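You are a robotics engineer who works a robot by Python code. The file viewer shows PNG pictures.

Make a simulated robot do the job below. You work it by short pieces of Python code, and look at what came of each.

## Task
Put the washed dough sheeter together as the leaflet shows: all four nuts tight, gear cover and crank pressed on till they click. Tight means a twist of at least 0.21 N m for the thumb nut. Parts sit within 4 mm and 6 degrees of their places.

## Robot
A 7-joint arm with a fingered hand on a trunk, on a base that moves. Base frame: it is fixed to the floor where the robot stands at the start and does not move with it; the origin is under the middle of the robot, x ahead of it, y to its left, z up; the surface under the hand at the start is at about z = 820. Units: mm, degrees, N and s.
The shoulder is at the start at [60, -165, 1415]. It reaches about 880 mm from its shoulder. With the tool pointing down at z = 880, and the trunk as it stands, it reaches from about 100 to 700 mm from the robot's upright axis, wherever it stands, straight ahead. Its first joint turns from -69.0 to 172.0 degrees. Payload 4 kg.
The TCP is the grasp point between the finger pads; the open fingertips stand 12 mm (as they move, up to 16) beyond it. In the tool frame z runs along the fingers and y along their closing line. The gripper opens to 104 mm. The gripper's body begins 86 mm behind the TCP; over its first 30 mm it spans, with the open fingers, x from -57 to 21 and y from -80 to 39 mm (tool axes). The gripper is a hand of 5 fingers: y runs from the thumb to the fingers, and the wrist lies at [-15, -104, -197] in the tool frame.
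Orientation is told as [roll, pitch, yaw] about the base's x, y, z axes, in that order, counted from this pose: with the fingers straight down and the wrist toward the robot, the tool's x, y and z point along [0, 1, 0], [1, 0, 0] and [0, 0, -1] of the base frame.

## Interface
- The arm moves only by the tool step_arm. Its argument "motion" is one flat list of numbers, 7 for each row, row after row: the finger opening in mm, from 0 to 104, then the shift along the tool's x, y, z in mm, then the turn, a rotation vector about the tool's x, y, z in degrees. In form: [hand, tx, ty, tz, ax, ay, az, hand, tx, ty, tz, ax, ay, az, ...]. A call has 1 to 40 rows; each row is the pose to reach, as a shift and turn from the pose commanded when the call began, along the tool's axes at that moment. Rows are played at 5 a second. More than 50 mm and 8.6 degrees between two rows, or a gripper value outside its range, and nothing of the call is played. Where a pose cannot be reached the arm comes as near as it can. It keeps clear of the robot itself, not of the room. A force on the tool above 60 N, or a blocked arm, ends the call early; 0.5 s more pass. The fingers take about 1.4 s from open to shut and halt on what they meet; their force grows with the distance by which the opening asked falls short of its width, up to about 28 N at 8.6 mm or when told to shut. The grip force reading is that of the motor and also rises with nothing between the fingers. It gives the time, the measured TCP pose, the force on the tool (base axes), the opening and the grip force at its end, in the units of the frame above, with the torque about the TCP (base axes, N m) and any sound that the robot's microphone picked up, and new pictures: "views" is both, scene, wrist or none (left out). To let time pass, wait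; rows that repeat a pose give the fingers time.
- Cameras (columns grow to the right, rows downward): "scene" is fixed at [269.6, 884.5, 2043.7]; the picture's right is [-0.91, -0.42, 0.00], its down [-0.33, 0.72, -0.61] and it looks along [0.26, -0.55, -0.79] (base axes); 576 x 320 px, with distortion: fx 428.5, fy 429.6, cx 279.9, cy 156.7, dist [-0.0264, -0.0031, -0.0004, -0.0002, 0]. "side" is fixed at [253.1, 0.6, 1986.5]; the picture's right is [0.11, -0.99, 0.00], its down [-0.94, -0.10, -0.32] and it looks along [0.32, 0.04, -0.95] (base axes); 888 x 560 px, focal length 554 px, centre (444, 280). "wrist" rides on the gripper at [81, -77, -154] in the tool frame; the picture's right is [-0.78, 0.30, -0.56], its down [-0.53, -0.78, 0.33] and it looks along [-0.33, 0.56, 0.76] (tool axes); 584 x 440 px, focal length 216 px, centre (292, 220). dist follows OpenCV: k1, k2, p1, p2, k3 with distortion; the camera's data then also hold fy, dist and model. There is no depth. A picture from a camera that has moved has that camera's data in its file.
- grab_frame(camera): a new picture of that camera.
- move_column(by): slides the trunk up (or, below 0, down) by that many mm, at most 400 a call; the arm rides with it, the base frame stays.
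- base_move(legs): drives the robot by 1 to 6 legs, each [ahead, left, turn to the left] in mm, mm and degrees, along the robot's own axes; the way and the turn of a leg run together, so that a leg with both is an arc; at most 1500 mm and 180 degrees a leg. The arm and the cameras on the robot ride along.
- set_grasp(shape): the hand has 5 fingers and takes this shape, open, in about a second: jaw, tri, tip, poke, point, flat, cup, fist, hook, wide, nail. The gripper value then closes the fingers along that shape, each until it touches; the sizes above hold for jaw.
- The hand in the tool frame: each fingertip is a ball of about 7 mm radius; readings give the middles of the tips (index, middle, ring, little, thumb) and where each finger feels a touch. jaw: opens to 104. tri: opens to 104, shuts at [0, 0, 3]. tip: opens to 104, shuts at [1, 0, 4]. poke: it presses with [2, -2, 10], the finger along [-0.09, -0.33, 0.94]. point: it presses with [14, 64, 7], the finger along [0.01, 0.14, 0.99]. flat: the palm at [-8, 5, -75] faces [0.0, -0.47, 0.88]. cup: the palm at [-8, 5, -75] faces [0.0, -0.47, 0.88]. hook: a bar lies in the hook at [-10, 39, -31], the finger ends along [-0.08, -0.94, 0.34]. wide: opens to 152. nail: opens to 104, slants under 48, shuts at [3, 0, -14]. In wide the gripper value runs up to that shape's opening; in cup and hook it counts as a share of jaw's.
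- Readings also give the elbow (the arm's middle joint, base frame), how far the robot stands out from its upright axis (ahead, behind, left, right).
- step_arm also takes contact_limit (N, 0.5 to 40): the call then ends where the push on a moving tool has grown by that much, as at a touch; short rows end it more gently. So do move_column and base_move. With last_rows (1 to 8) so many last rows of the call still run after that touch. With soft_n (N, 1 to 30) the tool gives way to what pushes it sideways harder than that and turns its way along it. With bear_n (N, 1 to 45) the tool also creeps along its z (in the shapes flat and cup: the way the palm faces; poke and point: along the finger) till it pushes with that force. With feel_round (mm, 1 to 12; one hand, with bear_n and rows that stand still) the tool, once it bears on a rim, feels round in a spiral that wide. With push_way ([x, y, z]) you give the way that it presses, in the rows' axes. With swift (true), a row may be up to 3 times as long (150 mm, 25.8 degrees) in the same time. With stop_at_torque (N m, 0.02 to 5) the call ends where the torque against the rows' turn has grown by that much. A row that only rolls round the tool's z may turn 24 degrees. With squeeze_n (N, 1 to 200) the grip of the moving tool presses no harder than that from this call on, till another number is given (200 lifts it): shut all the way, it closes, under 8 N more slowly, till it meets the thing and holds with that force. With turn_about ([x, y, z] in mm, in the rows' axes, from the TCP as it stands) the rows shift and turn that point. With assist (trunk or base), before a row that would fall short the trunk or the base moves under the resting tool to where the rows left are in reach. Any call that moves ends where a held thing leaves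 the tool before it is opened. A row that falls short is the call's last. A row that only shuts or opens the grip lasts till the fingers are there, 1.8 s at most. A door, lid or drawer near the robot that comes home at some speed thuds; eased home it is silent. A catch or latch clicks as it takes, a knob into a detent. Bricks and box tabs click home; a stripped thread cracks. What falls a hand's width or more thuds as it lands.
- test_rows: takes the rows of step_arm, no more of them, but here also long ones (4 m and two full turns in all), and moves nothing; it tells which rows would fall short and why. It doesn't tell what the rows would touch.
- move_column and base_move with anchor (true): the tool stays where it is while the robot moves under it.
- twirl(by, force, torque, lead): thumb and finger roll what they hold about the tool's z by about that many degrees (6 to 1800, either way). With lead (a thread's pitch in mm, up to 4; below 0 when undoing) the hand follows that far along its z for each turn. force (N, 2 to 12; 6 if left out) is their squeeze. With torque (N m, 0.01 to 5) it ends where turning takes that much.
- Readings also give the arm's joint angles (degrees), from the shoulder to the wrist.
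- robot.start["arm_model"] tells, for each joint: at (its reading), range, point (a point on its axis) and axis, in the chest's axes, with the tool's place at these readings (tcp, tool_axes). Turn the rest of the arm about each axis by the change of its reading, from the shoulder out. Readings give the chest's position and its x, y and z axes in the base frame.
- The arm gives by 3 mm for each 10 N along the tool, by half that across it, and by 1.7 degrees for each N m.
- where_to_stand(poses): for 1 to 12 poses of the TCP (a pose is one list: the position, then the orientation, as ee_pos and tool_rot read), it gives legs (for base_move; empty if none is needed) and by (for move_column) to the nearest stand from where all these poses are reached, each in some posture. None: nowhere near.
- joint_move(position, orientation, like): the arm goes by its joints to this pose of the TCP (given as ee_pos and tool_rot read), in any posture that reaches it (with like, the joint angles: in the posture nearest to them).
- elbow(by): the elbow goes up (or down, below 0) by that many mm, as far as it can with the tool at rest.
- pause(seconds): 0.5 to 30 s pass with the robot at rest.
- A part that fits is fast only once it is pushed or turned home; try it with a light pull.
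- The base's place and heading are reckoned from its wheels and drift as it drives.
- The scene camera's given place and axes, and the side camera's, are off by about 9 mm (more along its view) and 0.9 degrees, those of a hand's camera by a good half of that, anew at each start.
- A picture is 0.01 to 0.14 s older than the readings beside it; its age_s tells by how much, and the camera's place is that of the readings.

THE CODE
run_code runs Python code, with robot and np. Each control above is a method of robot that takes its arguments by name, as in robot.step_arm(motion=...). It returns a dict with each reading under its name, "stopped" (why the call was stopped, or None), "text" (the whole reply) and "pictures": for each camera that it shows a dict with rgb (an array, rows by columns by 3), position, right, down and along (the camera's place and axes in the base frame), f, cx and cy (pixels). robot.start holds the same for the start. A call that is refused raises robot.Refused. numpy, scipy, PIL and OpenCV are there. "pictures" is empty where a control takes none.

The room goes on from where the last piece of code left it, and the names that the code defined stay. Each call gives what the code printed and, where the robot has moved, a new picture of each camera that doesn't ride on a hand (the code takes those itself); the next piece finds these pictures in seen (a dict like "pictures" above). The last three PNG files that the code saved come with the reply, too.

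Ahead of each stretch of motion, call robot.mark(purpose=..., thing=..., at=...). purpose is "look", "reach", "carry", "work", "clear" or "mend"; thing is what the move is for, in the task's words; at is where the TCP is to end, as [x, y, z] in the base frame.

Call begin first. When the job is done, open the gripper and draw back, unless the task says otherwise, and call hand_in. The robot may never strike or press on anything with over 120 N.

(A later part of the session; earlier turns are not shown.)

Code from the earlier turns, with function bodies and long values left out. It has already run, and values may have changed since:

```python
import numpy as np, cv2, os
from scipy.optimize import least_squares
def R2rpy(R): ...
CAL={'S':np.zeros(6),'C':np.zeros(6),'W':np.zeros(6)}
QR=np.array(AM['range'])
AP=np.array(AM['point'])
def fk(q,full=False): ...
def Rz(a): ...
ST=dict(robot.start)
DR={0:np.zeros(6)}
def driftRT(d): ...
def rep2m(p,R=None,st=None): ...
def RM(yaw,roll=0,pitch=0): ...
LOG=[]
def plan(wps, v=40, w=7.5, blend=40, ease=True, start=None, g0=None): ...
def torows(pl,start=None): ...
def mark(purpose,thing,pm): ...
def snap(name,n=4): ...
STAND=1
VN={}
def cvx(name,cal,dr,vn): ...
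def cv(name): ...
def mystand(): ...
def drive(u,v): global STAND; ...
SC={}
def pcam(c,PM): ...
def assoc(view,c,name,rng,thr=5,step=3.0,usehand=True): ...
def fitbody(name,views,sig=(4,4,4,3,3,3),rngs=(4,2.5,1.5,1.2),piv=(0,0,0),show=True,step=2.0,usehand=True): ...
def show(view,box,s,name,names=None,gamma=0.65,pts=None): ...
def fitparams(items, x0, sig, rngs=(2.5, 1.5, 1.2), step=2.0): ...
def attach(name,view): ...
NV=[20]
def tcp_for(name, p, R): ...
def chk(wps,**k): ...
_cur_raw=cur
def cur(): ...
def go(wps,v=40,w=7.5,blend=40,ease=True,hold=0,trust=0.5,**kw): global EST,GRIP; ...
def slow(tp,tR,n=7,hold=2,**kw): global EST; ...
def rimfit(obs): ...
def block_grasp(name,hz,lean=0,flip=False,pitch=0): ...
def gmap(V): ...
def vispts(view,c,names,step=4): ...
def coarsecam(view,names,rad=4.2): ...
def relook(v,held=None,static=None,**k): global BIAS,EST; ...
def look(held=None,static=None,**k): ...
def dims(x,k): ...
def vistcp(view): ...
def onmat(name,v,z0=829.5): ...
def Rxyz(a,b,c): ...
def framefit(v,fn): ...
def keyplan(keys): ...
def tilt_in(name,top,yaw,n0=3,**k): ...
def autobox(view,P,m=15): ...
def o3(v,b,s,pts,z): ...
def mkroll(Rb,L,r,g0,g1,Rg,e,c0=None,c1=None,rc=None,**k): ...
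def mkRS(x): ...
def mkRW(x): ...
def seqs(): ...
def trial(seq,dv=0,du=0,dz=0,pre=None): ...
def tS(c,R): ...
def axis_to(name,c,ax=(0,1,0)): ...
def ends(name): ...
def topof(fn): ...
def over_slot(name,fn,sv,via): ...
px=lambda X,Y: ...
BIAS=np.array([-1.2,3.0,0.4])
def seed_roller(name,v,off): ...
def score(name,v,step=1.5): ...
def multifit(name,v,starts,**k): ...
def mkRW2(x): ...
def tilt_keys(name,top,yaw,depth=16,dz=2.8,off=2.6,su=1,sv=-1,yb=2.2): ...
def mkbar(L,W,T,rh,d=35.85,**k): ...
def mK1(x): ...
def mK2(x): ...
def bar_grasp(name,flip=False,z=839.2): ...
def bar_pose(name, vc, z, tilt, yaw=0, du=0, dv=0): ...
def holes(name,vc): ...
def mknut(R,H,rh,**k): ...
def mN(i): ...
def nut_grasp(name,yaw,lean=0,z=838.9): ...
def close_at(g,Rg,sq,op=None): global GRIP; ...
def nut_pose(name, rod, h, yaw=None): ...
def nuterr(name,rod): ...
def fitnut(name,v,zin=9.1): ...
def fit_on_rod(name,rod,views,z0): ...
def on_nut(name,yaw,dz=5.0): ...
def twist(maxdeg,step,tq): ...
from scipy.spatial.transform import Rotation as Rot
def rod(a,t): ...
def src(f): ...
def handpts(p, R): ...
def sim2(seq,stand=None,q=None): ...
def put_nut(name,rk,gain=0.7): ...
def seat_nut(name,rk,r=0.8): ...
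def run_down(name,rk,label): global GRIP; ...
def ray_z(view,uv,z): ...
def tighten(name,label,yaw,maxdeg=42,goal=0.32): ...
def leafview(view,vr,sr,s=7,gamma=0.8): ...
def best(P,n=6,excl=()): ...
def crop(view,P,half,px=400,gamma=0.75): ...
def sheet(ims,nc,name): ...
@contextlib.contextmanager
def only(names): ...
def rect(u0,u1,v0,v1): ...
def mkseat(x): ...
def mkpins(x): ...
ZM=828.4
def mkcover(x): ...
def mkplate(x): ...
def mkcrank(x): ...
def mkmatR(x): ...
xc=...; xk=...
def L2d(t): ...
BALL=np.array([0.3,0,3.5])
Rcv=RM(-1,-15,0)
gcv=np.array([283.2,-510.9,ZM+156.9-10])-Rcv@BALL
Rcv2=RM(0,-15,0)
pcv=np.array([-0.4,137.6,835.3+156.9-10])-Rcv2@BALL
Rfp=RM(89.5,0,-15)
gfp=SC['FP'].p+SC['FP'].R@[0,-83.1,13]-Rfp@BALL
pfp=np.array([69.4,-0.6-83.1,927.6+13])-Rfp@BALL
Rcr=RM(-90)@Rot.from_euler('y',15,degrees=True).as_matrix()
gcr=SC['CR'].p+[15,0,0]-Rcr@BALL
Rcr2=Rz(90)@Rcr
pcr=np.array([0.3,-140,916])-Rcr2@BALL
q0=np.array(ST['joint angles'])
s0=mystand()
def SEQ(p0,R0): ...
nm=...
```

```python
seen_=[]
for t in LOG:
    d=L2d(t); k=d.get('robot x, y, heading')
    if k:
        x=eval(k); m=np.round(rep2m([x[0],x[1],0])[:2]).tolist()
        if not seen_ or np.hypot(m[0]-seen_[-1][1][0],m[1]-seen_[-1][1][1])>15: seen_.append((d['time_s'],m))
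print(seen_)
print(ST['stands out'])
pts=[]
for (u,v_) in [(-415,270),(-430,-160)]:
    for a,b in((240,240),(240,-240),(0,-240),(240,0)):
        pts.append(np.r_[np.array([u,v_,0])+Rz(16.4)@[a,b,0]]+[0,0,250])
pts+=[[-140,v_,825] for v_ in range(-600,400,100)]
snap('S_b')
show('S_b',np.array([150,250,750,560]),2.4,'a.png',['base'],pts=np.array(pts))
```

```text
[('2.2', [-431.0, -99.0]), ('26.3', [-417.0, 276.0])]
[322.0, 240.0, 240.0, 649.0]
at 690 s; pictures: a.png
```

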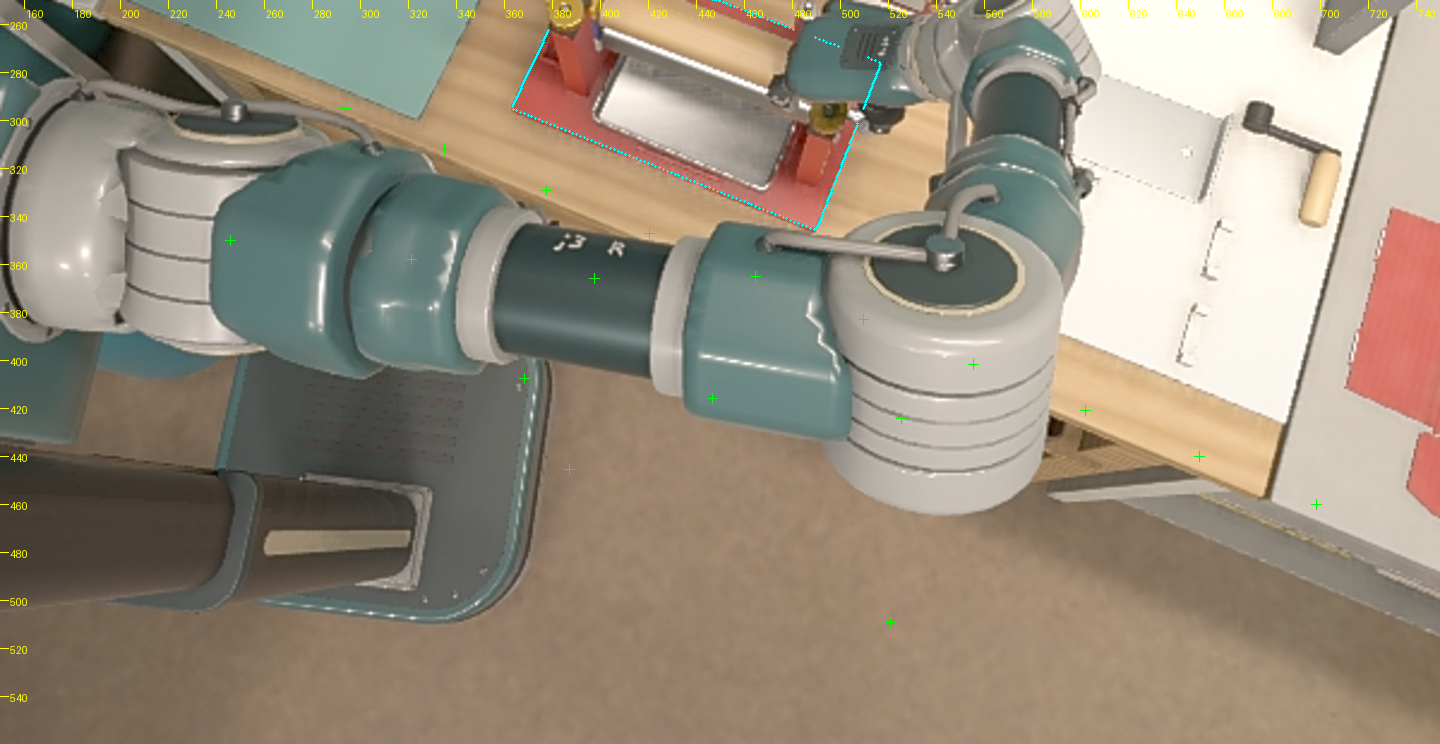

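```python
p0,R0_=cur()
go([(p0+[0,0,48],R0_,46)])
mark('reach','gear cover',gcv)
r=drive(-430,-160)
print(r['text'][-300:])
```

```text
t 691.4 stop None | M [ -38.  -109.9 1058.7] [-0.  -0.1 95.1] F [-0.4  0.2 -0.3] T [-0.01 -0.02  0.01] gap 45.9 gf 0.2 q [  30  113  -69   98  150  -64 -118] elb [-272 -188 1445] {}
t 695.5 stop None | M [ -55.5 -562.8 1058.1] [ 0.  -0.2 94.4] F [-0.2  0.6  0.3] T [ 0.01 -0.01  0.02] gap 45.9 gf 0.1 q [  30  113  -69   98  150  -64 -118] elb [-293 -640 1446] {}
stand [-427.4 -180.1   15.7 1343.2]
.1, -118.4]
elbow: [160.2, -499.3, 1445.7]
trunk travel left (down, up): [-838.0, 72.0]
robot x, y, heading: [160.1, -15.4, -0.9]
stands out: [321.0, 240.0, 240.0, 649.0]
chest position: [161.9, -20.2, 1343.1]
chest axes: [[0.9999, -0.0139, -0.0005], [0.0139, 0.9999, 0.0046], [0.0004, -0.0046, 1.0]]
at 695 s; pictures: scene, side
```

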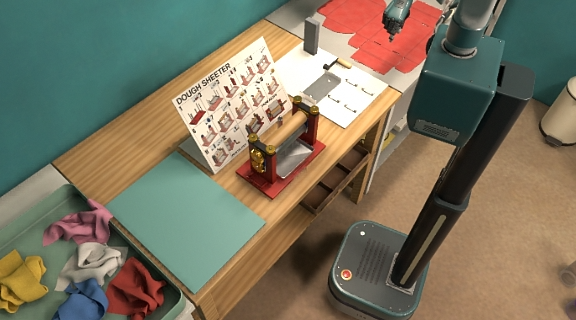

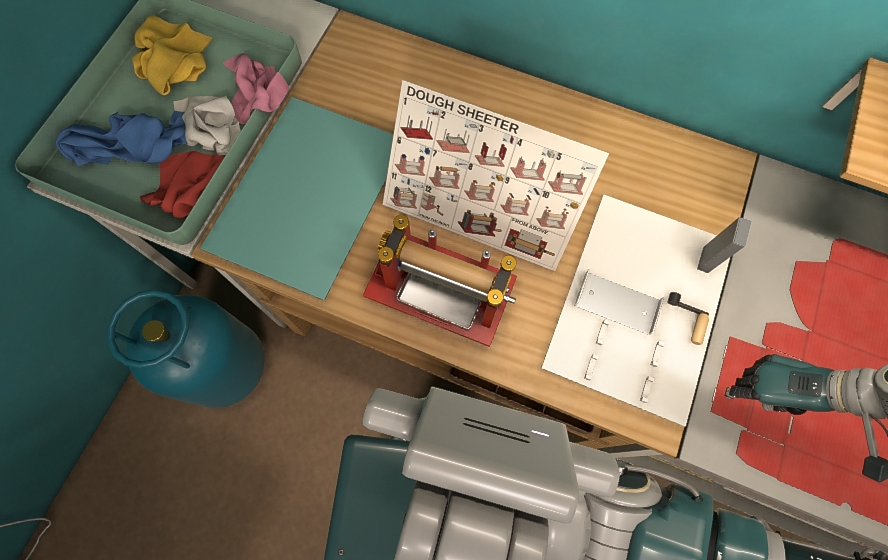

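```python
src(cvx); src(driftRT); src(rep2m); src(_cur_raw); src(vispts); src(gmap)
print(DR,STAND,BIAS)
NV[0]+=1; v='W%d'%NV[0]; snap(v)
show(v,np.array([0,0,584,440]),2.4,'a.png',['base','leaf','matR','CV','FP','CR','FA','N4','N3'])
```

```text
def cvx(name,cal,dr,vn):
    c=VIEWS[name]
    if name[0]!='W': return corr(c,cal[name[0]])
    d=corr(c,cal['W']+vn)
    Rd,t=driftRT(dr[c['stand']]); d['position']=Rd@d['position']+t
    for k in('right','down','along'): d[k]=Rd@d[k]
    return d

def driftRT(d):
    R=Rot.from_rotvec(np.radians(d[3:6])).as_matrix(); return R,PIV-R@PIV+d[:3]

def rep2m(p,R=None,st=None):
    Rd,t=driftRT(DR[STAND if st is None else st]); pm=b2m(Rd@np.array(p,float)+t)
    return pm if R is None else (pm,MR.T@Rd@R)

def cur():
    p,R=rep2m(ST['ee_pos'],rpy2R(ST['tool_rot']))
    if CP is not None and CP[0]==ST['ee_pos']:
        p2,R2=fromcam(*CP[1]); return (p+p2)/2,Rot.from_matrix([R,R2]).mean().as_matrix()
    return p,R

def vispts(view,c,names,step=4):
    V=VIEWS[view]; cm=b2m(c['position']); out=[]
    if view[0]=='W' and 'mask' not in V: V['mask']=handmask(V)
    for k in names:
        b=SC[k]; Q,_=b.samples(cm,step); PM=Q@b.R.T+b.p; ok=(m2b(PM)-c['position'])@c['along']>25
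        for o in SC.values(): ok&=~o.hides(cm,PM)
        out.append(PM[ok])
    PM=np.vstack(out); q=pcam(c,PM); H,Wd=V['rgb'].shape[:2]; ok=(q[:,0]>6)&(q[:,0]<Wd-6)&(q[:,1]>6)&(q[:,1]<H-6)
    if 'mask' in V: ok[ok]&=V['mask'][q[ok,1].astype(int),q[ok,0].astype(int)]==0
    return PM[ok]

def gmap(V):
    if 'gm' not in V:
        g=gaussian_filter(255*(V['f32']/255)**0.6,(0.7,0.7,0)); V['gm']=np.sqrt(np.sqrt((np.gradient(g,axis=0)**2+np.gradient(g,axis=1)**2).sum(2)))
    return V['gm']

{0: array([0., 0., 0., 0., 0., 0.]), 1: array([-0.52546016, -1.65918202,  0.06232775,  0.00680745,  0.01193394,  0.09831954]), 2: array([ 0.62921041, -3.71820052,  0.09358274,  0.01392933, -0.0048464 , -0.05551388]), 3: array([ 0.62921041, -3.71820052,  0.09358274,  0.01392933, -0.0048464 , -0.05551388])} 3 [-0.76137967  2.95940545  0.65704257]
at 695 s; pictures: a.png
```

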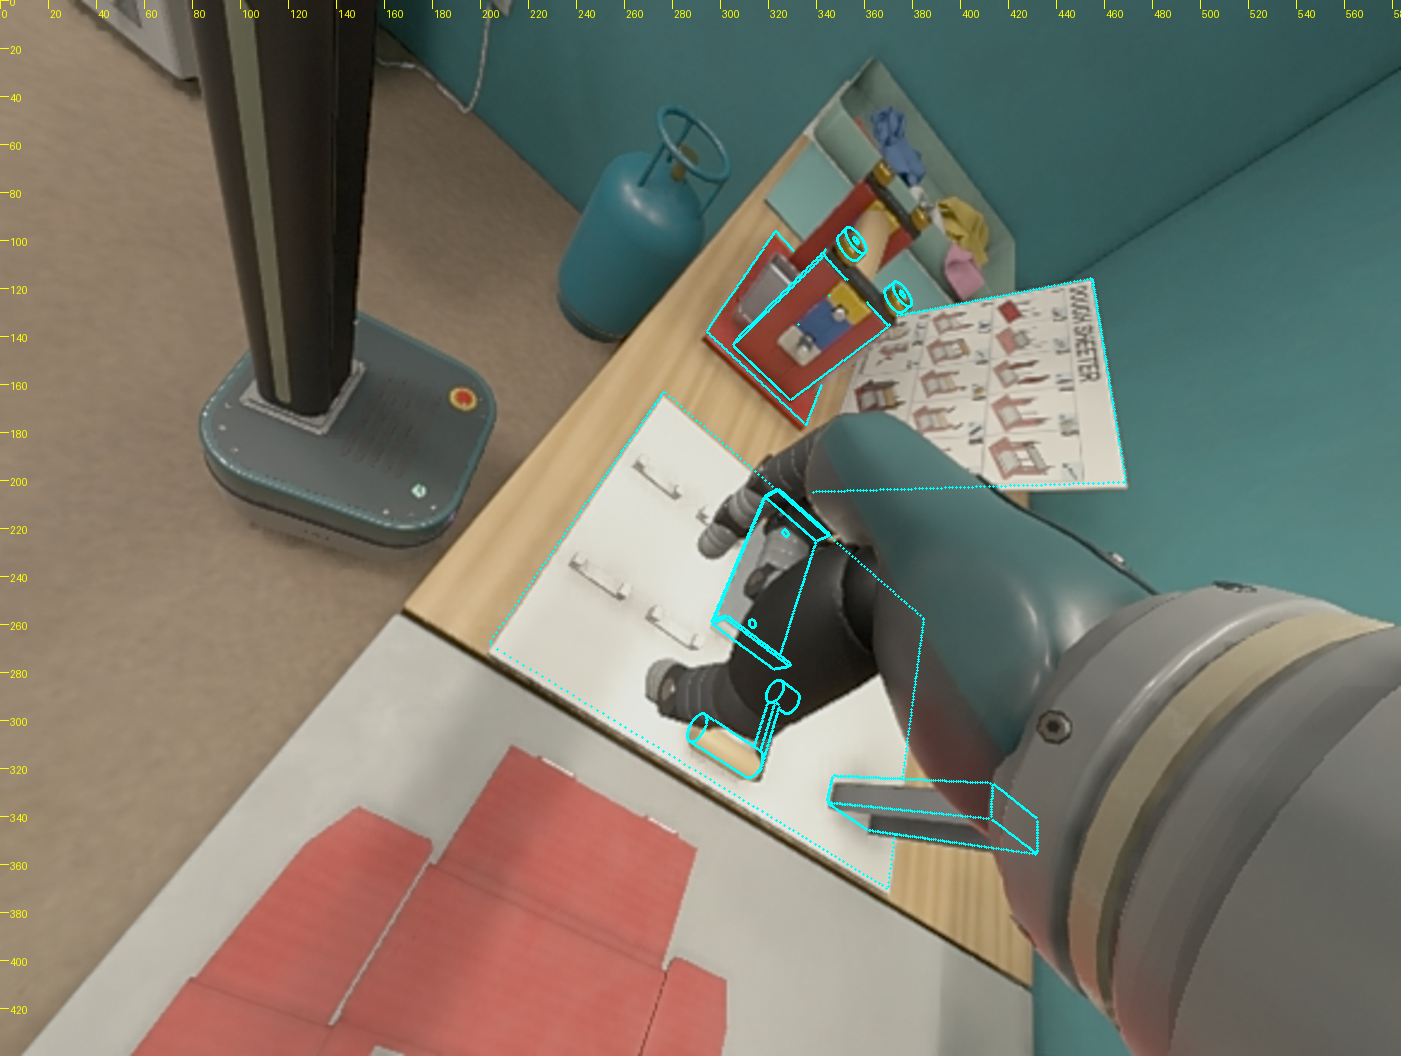

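```python
def fitdrift(views,names,rngs=(4,3,2,1.5),sig=(8,8,1,.05,.05,.8)):
    x0=DR[STAND].copy(); x=x0.copy(); sig=np.array(sig)
    for v_ in views: VN[v_]=np.zeros(6)
    for rng in rngs:
        DR[STAND]=x; A=[]
        for v_ in views:
            c=cv(v_)
            for k in names:
                a=assoc(v_,c,k,rng)
                if a is not None and len(a[0]): A.append((v_,a[0]@SC[k].R.T+SC[k].p)+a[1:])
        def f(x):
            d=dict(DR); d[STAND]=x; cs={v_:cvx(v_,CAL,d,np.zeros(6)) for v_ in views}
            return np.concatenate([((pcam(cs[a[0]],a[1])-a[2])*a[3]).sum(1)*a[4]/0.5 for a in A]+[(x-x0)/sig*2])
        s=least_squares(f,x,loss='soft_l1',f_scale=0.7); x=s.x
    DR[STAND]=x; print('drift',np.round(x,2),'n',len(s.fun),'med',np.round(np.median(np.abs(s.fun))*.5,2))
STR=['base','leaf','matR','CV','FP','CR','FA','N3','N4','K1']
fitdrift([v],STR); BIAS=np.zeros(3); EST=None
print(np.round(cur()[0],1),np.round(R2rpy(cur()[1]),2),np.round(mystand(),1))
show(v,np.array([190,60,480,390]),3.5,'a.png',STR)
p0,R0_=cur()
wps=[(p0+[90,10,15],RM(65),70),(gcv+[-30,5,70],Rcv,82),(gcv+[0,0,40],Rcv,82)]
chk(wps+[(gcv,Rcv)]); q=sim2([('to',wps+[(gcv,Rcv)])]+SEQ(p0,R0_)[1:]); nm=trial([('to',wps+[(gcv,Rcv)])]+SEQ(p0,R0_)[1:4])
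```

```text
drift [ 1.6   1.57  0.28  0.01  0.   -0.31] n 837 med 0.28
[ -57.7 -560.3 1057.7] [ 0.03 -0.18 94.13] [-428.6 -172.9   15.4 1343.4]
rows 17 err 0 clear 236 lim 13 [ 32  53 -25  71  33 -59  17] | would fall short: row 17 (row 17: joint 1 at its end (1 is at the shoulder); short by 16.0 mm and 0.0 degrees; another posture of the arm reaches the last pose; with assist the robot looks for a place from which the rows are in reach)
 to     err    0 clear  236 lim  14 leaf arm 245 hand 245 cam 170 [ 32  53 -25  71  33 -60  17] [-135 -536 1177]
 carry  err   16 clear   93 lim   0 leaf arm 193 hand 122 cam 172 [  68  -13  -93   71   34 -104   93] [ -62 -141 1217]
 toFP   err    0 clear  108 lim   7 leaf arm 194 hand 120 cam 298 [  39   58  -73   42  149  -72 -123] [-130 -545 1197]
 carry  err    0 clear   65 lim  16 leaf arm 113 hand  84 cam 225 [ 50  49 -75  94 105 -35 -55] [ -84 -496 1195]
 toCR   err    0 clear   75 lim  21 leaf arm 120 hand  91 cam 142 [ 33  53 -61  79  25 -83 144] [-135 -529 1168]
 carry  err    0 clear   57 lim  17 leaf arm 159 hand 141 cam 141 [ 32  51 -74 124   6 -71  99] [-141 -522 1153]
0 0 0 would fall short: row 8, 9 (row 8: joint 2 at its end (1 is at the shoulder); short by 18.0 mm and 0.0 degrees; another posture of the arm reaches the last pose; with assist the robot looks for a place from which the rows are in reach)
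at 695 s; pictures: scene, side, a.png
```

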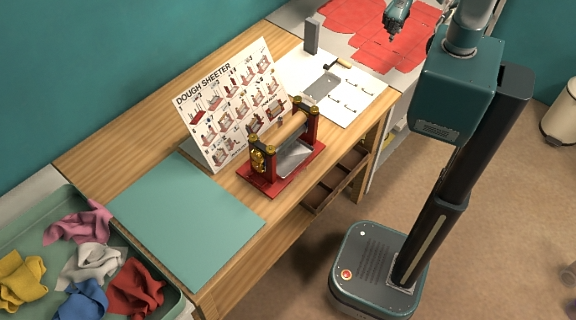

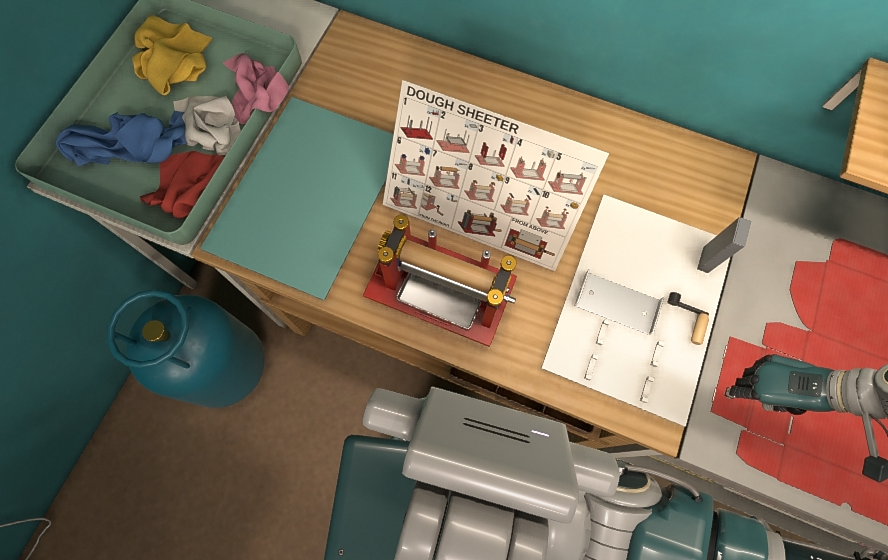

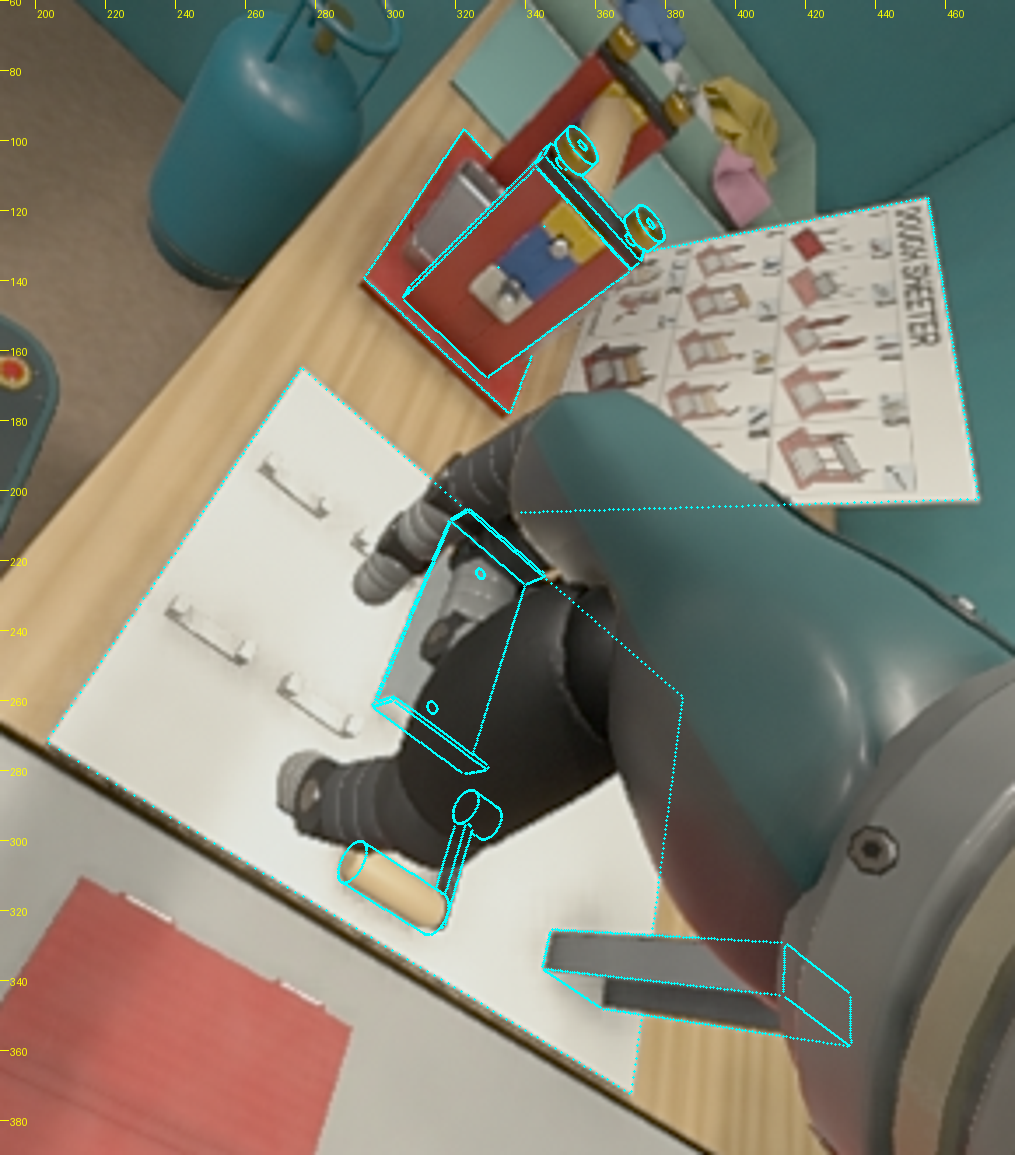

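```python
def tst(wps,**k):
    pl=plan(wps,**k); out=[]
    t=robot.test_rows(motion=torows(pl[-40:] if len(pl)<=40 else pl[::int(np.ceil(len(pl)/39))]+[pl[-1]]))['text'].split('\nfingertips')[0]
    print(len(pl),t[:260])
for nm,w in (('A',[(gcv+[-60,0,75],RM(20,-10)),(gcv+[0,0,40],Rcv),(gcv,Rcv)]),
            ('B',[(p0+[150,0,10],RM(85)),(gcv+[-30,0,70],RM(30,-10)),(gcv+[0,0,40],Rcv),(gcv,Rcv)]),
            ('C',[(p0+[100,80,10],RM(70)),(gcv+[-50,40,70],RM(10,-10)),(gcv+[0,0,40],Rcv),(gcv,Rcv)]),
            ('D',[(p0+[60,130,0],RM(60)),(gcv+[-80,70,65],RM(5,-10)),(gcv+[0,0,40],Rcv),(gcv,Rcv)])):
    print(nm,end=' '); tst(w)
print(robot.test_rows(motion=torows(plan([(gcv+[-60,0,75],RM(20,-10)),(gcv+[0,0,40],Rcv),(gcv,Rcv)])))['text'])
```

```text
A 16 every row is in reach
B 18 every row is in reach
C 16 every row is in reach
D 18 every row is in reach
every row is in reach
fingertips at the last pose, as now bent (base frame): [[780.0, -553.0, 975.0], [749.0, -537.0, 1026.0], [742.0, -550.0, 1039.0], [737.0, -559.0, 1048.0], [721.0, -535.0, 976.0]]
at 695 s; pictures: scene, side
```

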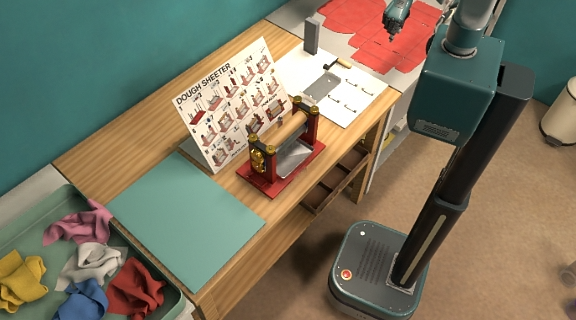

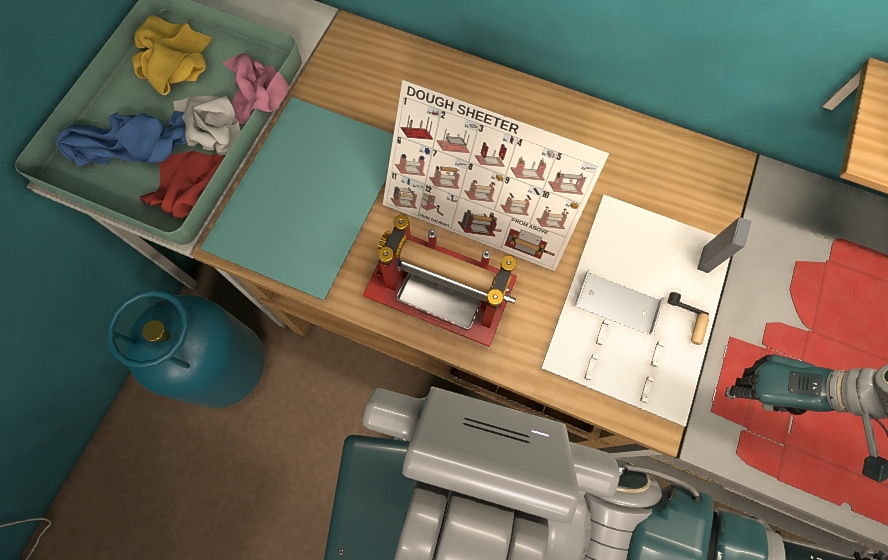

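```python
def carry_cv(yaw=35,u=105,z=1108):
    Ry=Rz(yaw)@Rcv2
    return [(gcv+[-15,10,60],Rcv),((u+25,-270,z),Rz(yaw*.6)@Rcv2),((u,0,z),Ry),((u,150,z),Ry),((45,215,1050),Rz(yaw*.5)@Rcv2),(pcv+[0,48,16],Rcv2),(pcv+[0,0,12],Rcv2),(pcv,Rcv2)]
def tstl(wps):
    pl=[];Rl=cur()[1]
    for w in wps: Rl=w[1] if w[1] is not None else Rl; pl.append((np.array(w[0],float),Rl,50))
    print(robot.test_rows(motion=torows(pl))['text'].split('\nfingertips')[0][:330])
APP={'A':[(gcv+[-60,0,75],RM(20,-10)),(gcv+[0,0,40],Rcv),(gcv,Rcv)],
 'C':[(p0+[100,80,10],RM(70)),(gcv+[-50,40,70],RM(10,-10)),(gcv+[0,0,40],Rcv),(gcv,Rcv)],
 'D':[(p0+[60,130,0],RM(60)),(gcv+[-80,70,65],RM(5,-10)),(gcv+[0,0,40],Rcv),(gcv,Rcv)]}
for k,w in APP.items():
    print(k); tstl(w+carry_cv()); tst(w+carry_cv(),v=48,w=8.4)
sim2([('to',APP['A']),('carry',carry_cv())])
```

```text
A
every row is in reach
36 every row is in reach
C
every row is in reach
36 every row is in reach
D
every row is in reach
37 every row is in reach
 to     err    0 clear  236 lim  14 leaf arm 245 hand 245 cam 170 [ 36  57 -36  71  37 -57  22] [-131 -548 1199]
 carry  err    0 clear   93 lim   1 leaf arm 197 hand 127 cam 172 [  55  -13  -79   71   14 -109   81] [ -94 -145 1162]
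at 695 s; pictures: scene, side
```

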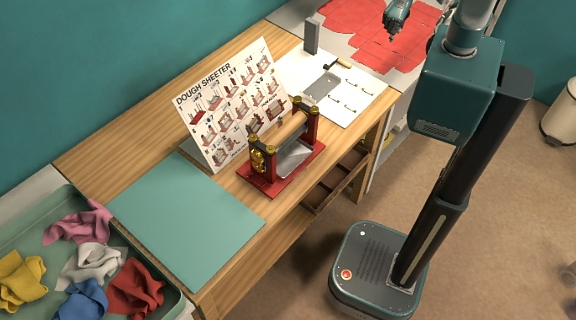

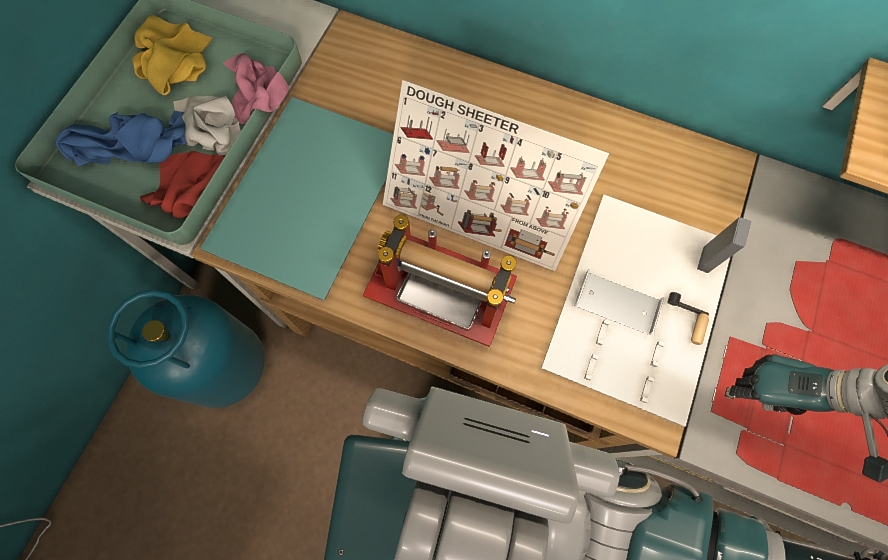

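```python
wps=[(p0+[100,70,10],RM(70),60),(gcv+[-50,30,72],RM(10,-10),80),(gcv+[0,0,36],Rcv,80)]
tst(wps+[(gcv,Rcv)])
go(wps,hold=2)
STR=['leaf','matR','CV','FP','CR']
v=look(static=STR)
show(v,np.array([0,0,584,440]),2.4,'a.png',STR)
print(ST['fingertips'])
```

```text
16 every row is in reach
t 699.0 stop None | M [ 282.  -508.6 1014.3] [-15.    0.   -0.9] F [-0.6 -0.4  0.5] T [-0.02  0.   -0.01] gap 81.1 gf 0.1 q [ 34  56 -24  76  34 -64  17] elb [-139 -543 1190] {'mean force': [0.27, -0.16, -0.14]}
W161 cam [ 0.17  2.96 -0.49 -0.22  0.07  0.19] n 472 med 0.3
  vis TCP [ 281.4 -508.3 1013.7] [-14.95, 0.07, -0.67] vis-read [-0.6  0.3 -0.7]
[[-0.9, 46.3, 3.7], [-7.8, -3.5, -46.7], [-24.7, -7.7, -55.8], [-37.3, -8.5, -61.5], [0.3, -46.4, 2.5]]
at 699 s; pictures: scene, side, a.png
```

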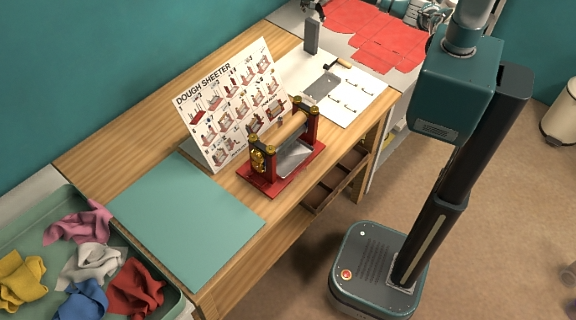

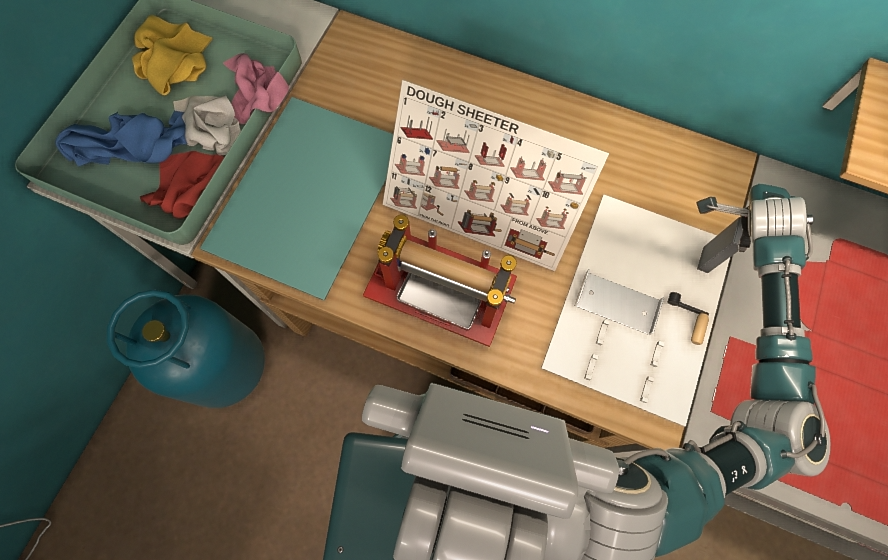

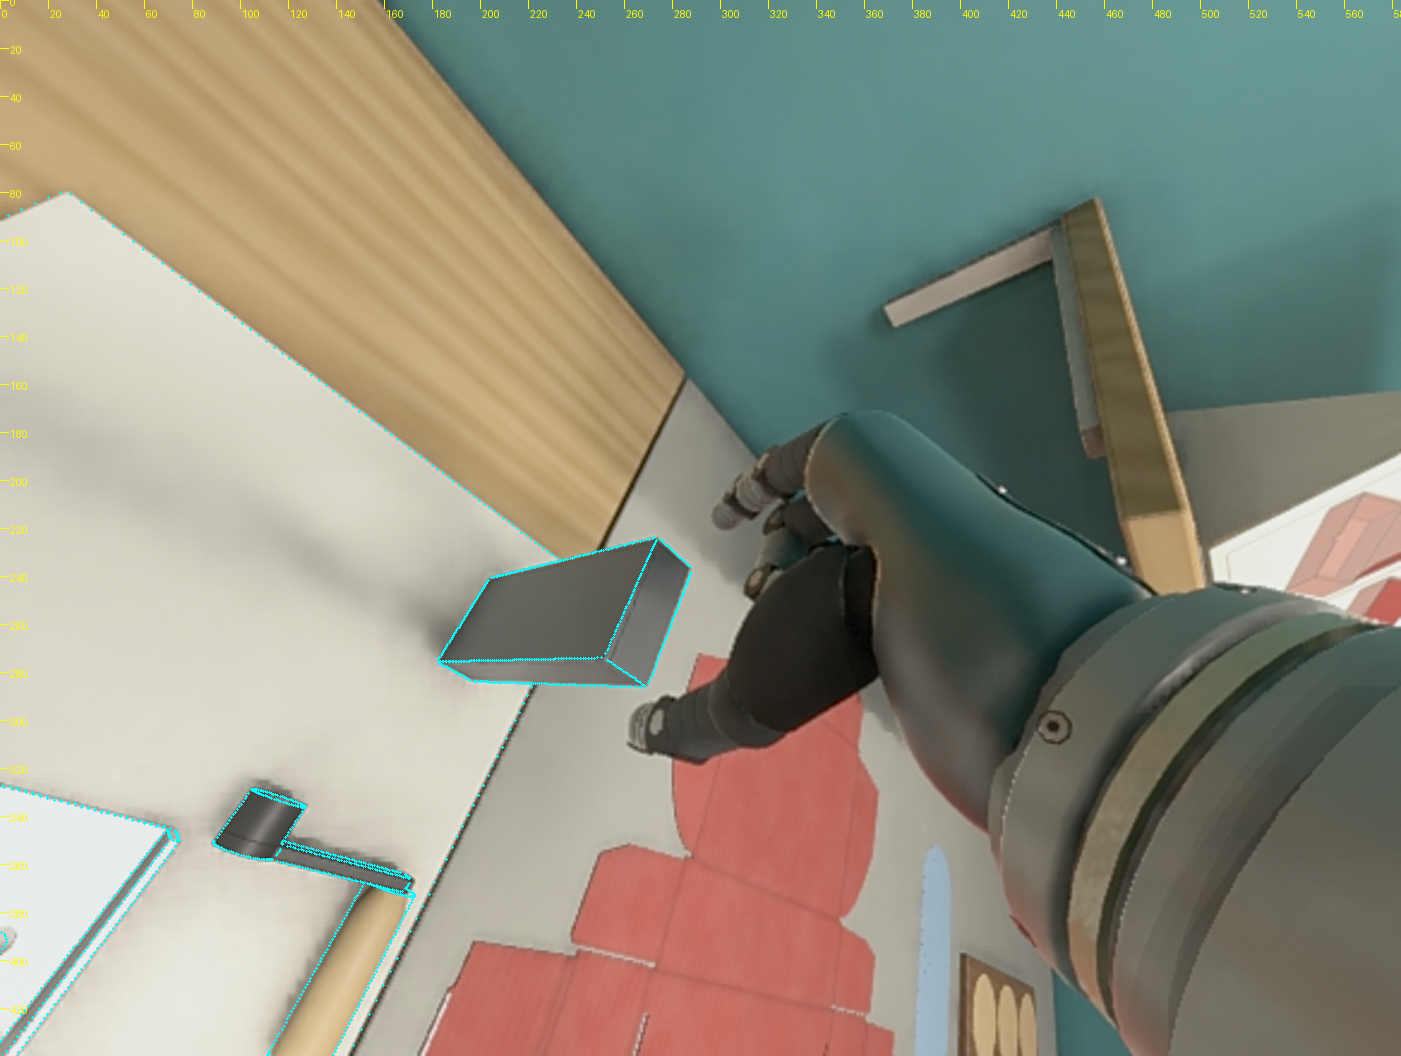

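```python
xc=fitparams([('CV',mkcover,['S_b','W0','W65','W66','W67','W91','W92','W160','W161'])],xc,[2,2,2,2,2,2],rngs=(2,1.5,1.2))
xk=fitparams([('CR',mkcrank,['S_a','W0','W1','W161'])],xk,[2,2,2,1,2,2,1,2,1,3],rngs=(2,1.5,1.2),step=1.4)
Rcv=RM(xc[2],-15,0); gcv=np.array([xc[0],xc[1],ZM+xc[5]-10])-Rcv@BALL; print(np.round(gcv,1))
slow(gcv,Rcv,n=5,hold=1)
close_at(gcv,Rcv,200,op=68)
print(ST['fingertips'],ST.get('touch'))
STR=['leaf','matR','FP','CR']
v=look(static=STR+['CV'])
fitbody('CV',[v],sig=(1.5,1.5,.3,.5,.5,2),rngs=(2,1.5,1.2)); attach('CV',v)
tp,tR=cur(); print(np.round(tR.T@(SC['CV'].p+SC['CV'].R@[0,0,xc[5]]-tp),2))
show(v,np.array([160,180,380,330]),6,'a.png',['CV','matR'])
```

```text
x [283.08, -510.75, -0.49, 57.82, 24.72, 156.86] 
 sd [0.16, 0.11, 0.24, 0.32, 0.2, 0.1] n 1515 med 0.24
x [152.03, -465.66, -0.09, 11.29, 21.58, 67.64, 5.22, 11.56, 11.97, 63.21] 
 sd [0.12, 0.16, 0.17, 0.12, 0.19, 0.24, 0.16, 0.64, 0.1, 0.47] n 1486 med 0.21
[ 283.1 -510.1  978.7]
t 700.4 stop None | M [ 285.2 -511.9  979.9] [-15.   -0.   -0.9] F [ 0.5 -0.2 -1.1] T [ 0.02 -0.02  0.04] gap 81.1 gf 0.0 q [ 32  54 -25  72  33 -60  17] elb [-136 -537 1178] {}
t 702.2 stop None | M [ 283.4 -509.1  976.7] [-14.9   0.1  -0.4] F [0.3 0.9 1. ] T [ 0.02 -0.01  0.  ] gap 49.2 gf 27.7 q [ 32  54 -25  72  33 -60  17] elb [-137 -534 1178] {'mean force': [-0.33, 0.03, 0.06], 'touch': [[-0.5, 30.3, 3.9], None, None, None, [0.7, -28.2, 3.4]]}
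[[0.5, 35.0, 3.6], [-7.5, -3.5, -52.1], [-24.3, -6.9, -59.5], [-35.0, -7.8, -65.5], [0.4, -32.1, 2.9]] [[-0.5, 30.3, 3.9], None, None, None, [0.7, -28.2, 3.4]]
W162 cam [-1.2   5.32 -0.99 -0.63 -0.01 -0.09] n 414 med 0.34
  vis TCP [ 282.1 -509.1  975.4] [-14.75, -0.33, 0.06] vis-read [-1.7  0.1 -1.8]
CV p [ 284.63 -512.96  827.36] rpy [-0.58 -0.29 -0.59] n 172 med 0.15 sd [0.35 0.4  0.87 0.23 0.22 0.45]
[-4.41  1.79 -7.99]
at 702 s; pictures: scene, side, a.png
```

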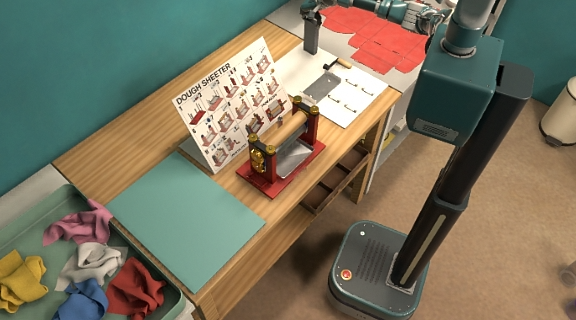

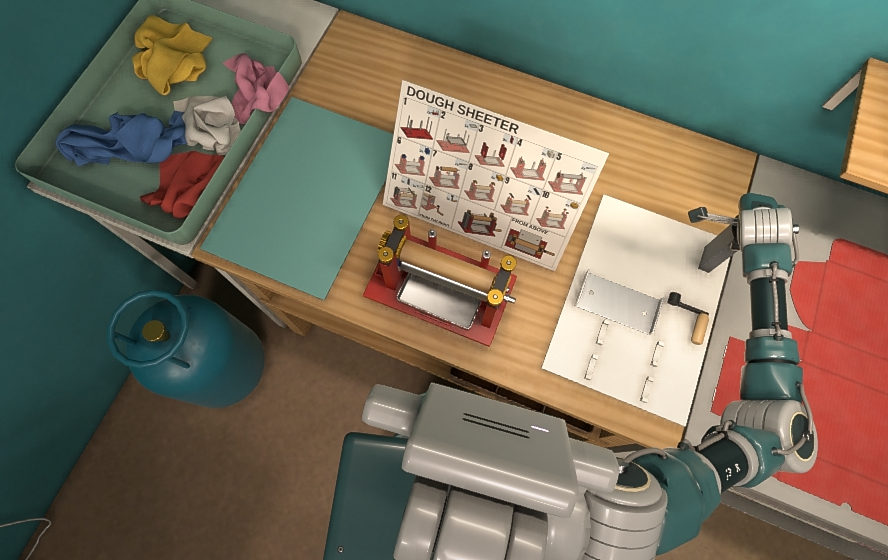

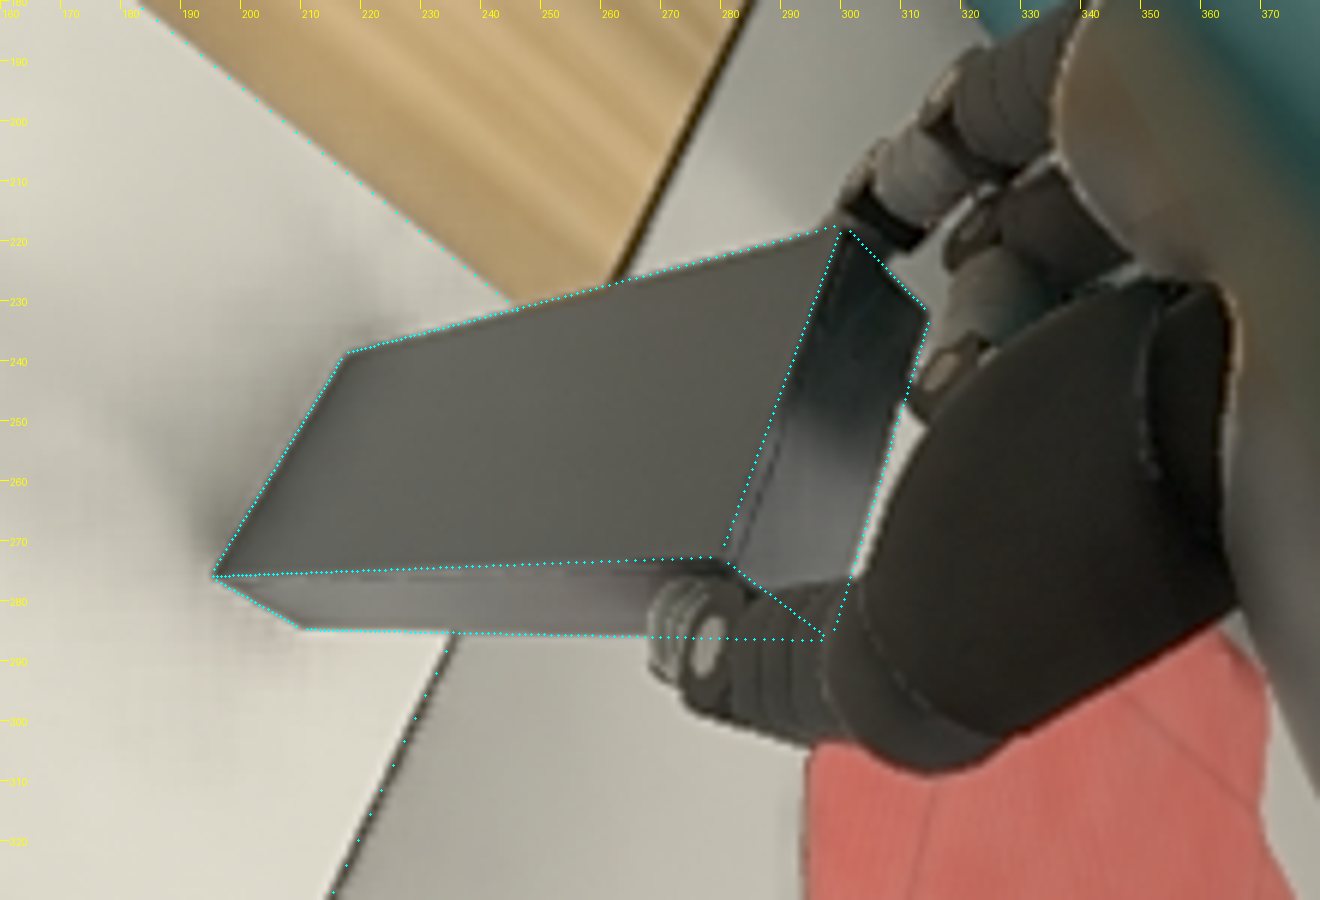

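```python
CVSEAT=np.array([-0.4,137.6,835.3])
def cv_pose(dv,dz): return tcp_for('CV',CVSEAT+[0,dv,dz],np.eye(3))
tp,tR=cv_pose(21,12); print(np.round(tp,1),np.round(R2rpy(tR),1))
p0,R0_=cur(); z=1110;u=106
wps=[(p0+[-12,8,60],R0_),((u+25,-270,z),Rz(21)@tR),((u,0,z),Rz(35)@tR),((u,150,z),Rz(35)@tR),((45,215,1055),Rz(17)@tR),(tp+[0,28,8],tR),(tp,tR)]
tst(wps+[cv_pose(0,12),cv_pose(0,-5)]); sim2([('carry',wps)])
mark('carry','gear cover to its seat on the left',cv_pose(0,0)[0])
go(wps,hold=2)
STL=['base','leaf','FB','matL','K2','N1','N2','seat']
v=look(static=STL)
fitbody('CV',[v],sig=(2,2,2,3,3,3),rngs=(4,3,2,1.5,1.2),piv=(0,0,144)); attach('CV',v)
show(v,np.array([120,170,380,380]),5,'a.png',['CV']+STL)
print(ST['fingertips'])
```

```text
[ -2.2 160.9 995.3] [-14.2  -0.    0.6]
28 every row is in reach
 carry  err    0 clear   99 lim   1 leaf arm 198 hand 128 cam 171 [  54  -17  -75   68    9 -109   78] [-106 -126 1161]
t 709.1 stop None | M [  2.5 161.6 996.3] [-14.6   0.4   0.2] F [-0.5 -0.1  0.1] T [ 0.03 -0.01  0.02] gap 47.7 gf 28.0 q [  67  -16  -90   66   31 -104   89] elb [ -79 -121 1215] {'mean force': [-0.17, 0.01, -0.39], 'touch': [[3.5, 30.9, 3.6], None, None, None, [3.3, -27.5, 3.8]]}
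W163 cam [-0.78  4.09 -1.74 -0.3  -0.03  0.15] n 355 med 0.2
  vis TCP [  1.6 161.7 996.8] [-14.68, 0.33, 0.49] vis-read [-2.   0.2 -0.8]
CV p [  0.91 165.34 848.66] rpy [ 1.    0.86 -0.39] n 174 med 0.12 sd [0.51 0.61 0.73 0.19 0.21 0.4 ]
[[3.4, 35.7, 4.1], [-8.1, -2.1, -58.8], [-25.4, -4.6, -65.1], [-37.3, -4.6, -71.1], [2.6, -32.3, 2.9]]
at 709 s; pictures: scene, side, a.png
```

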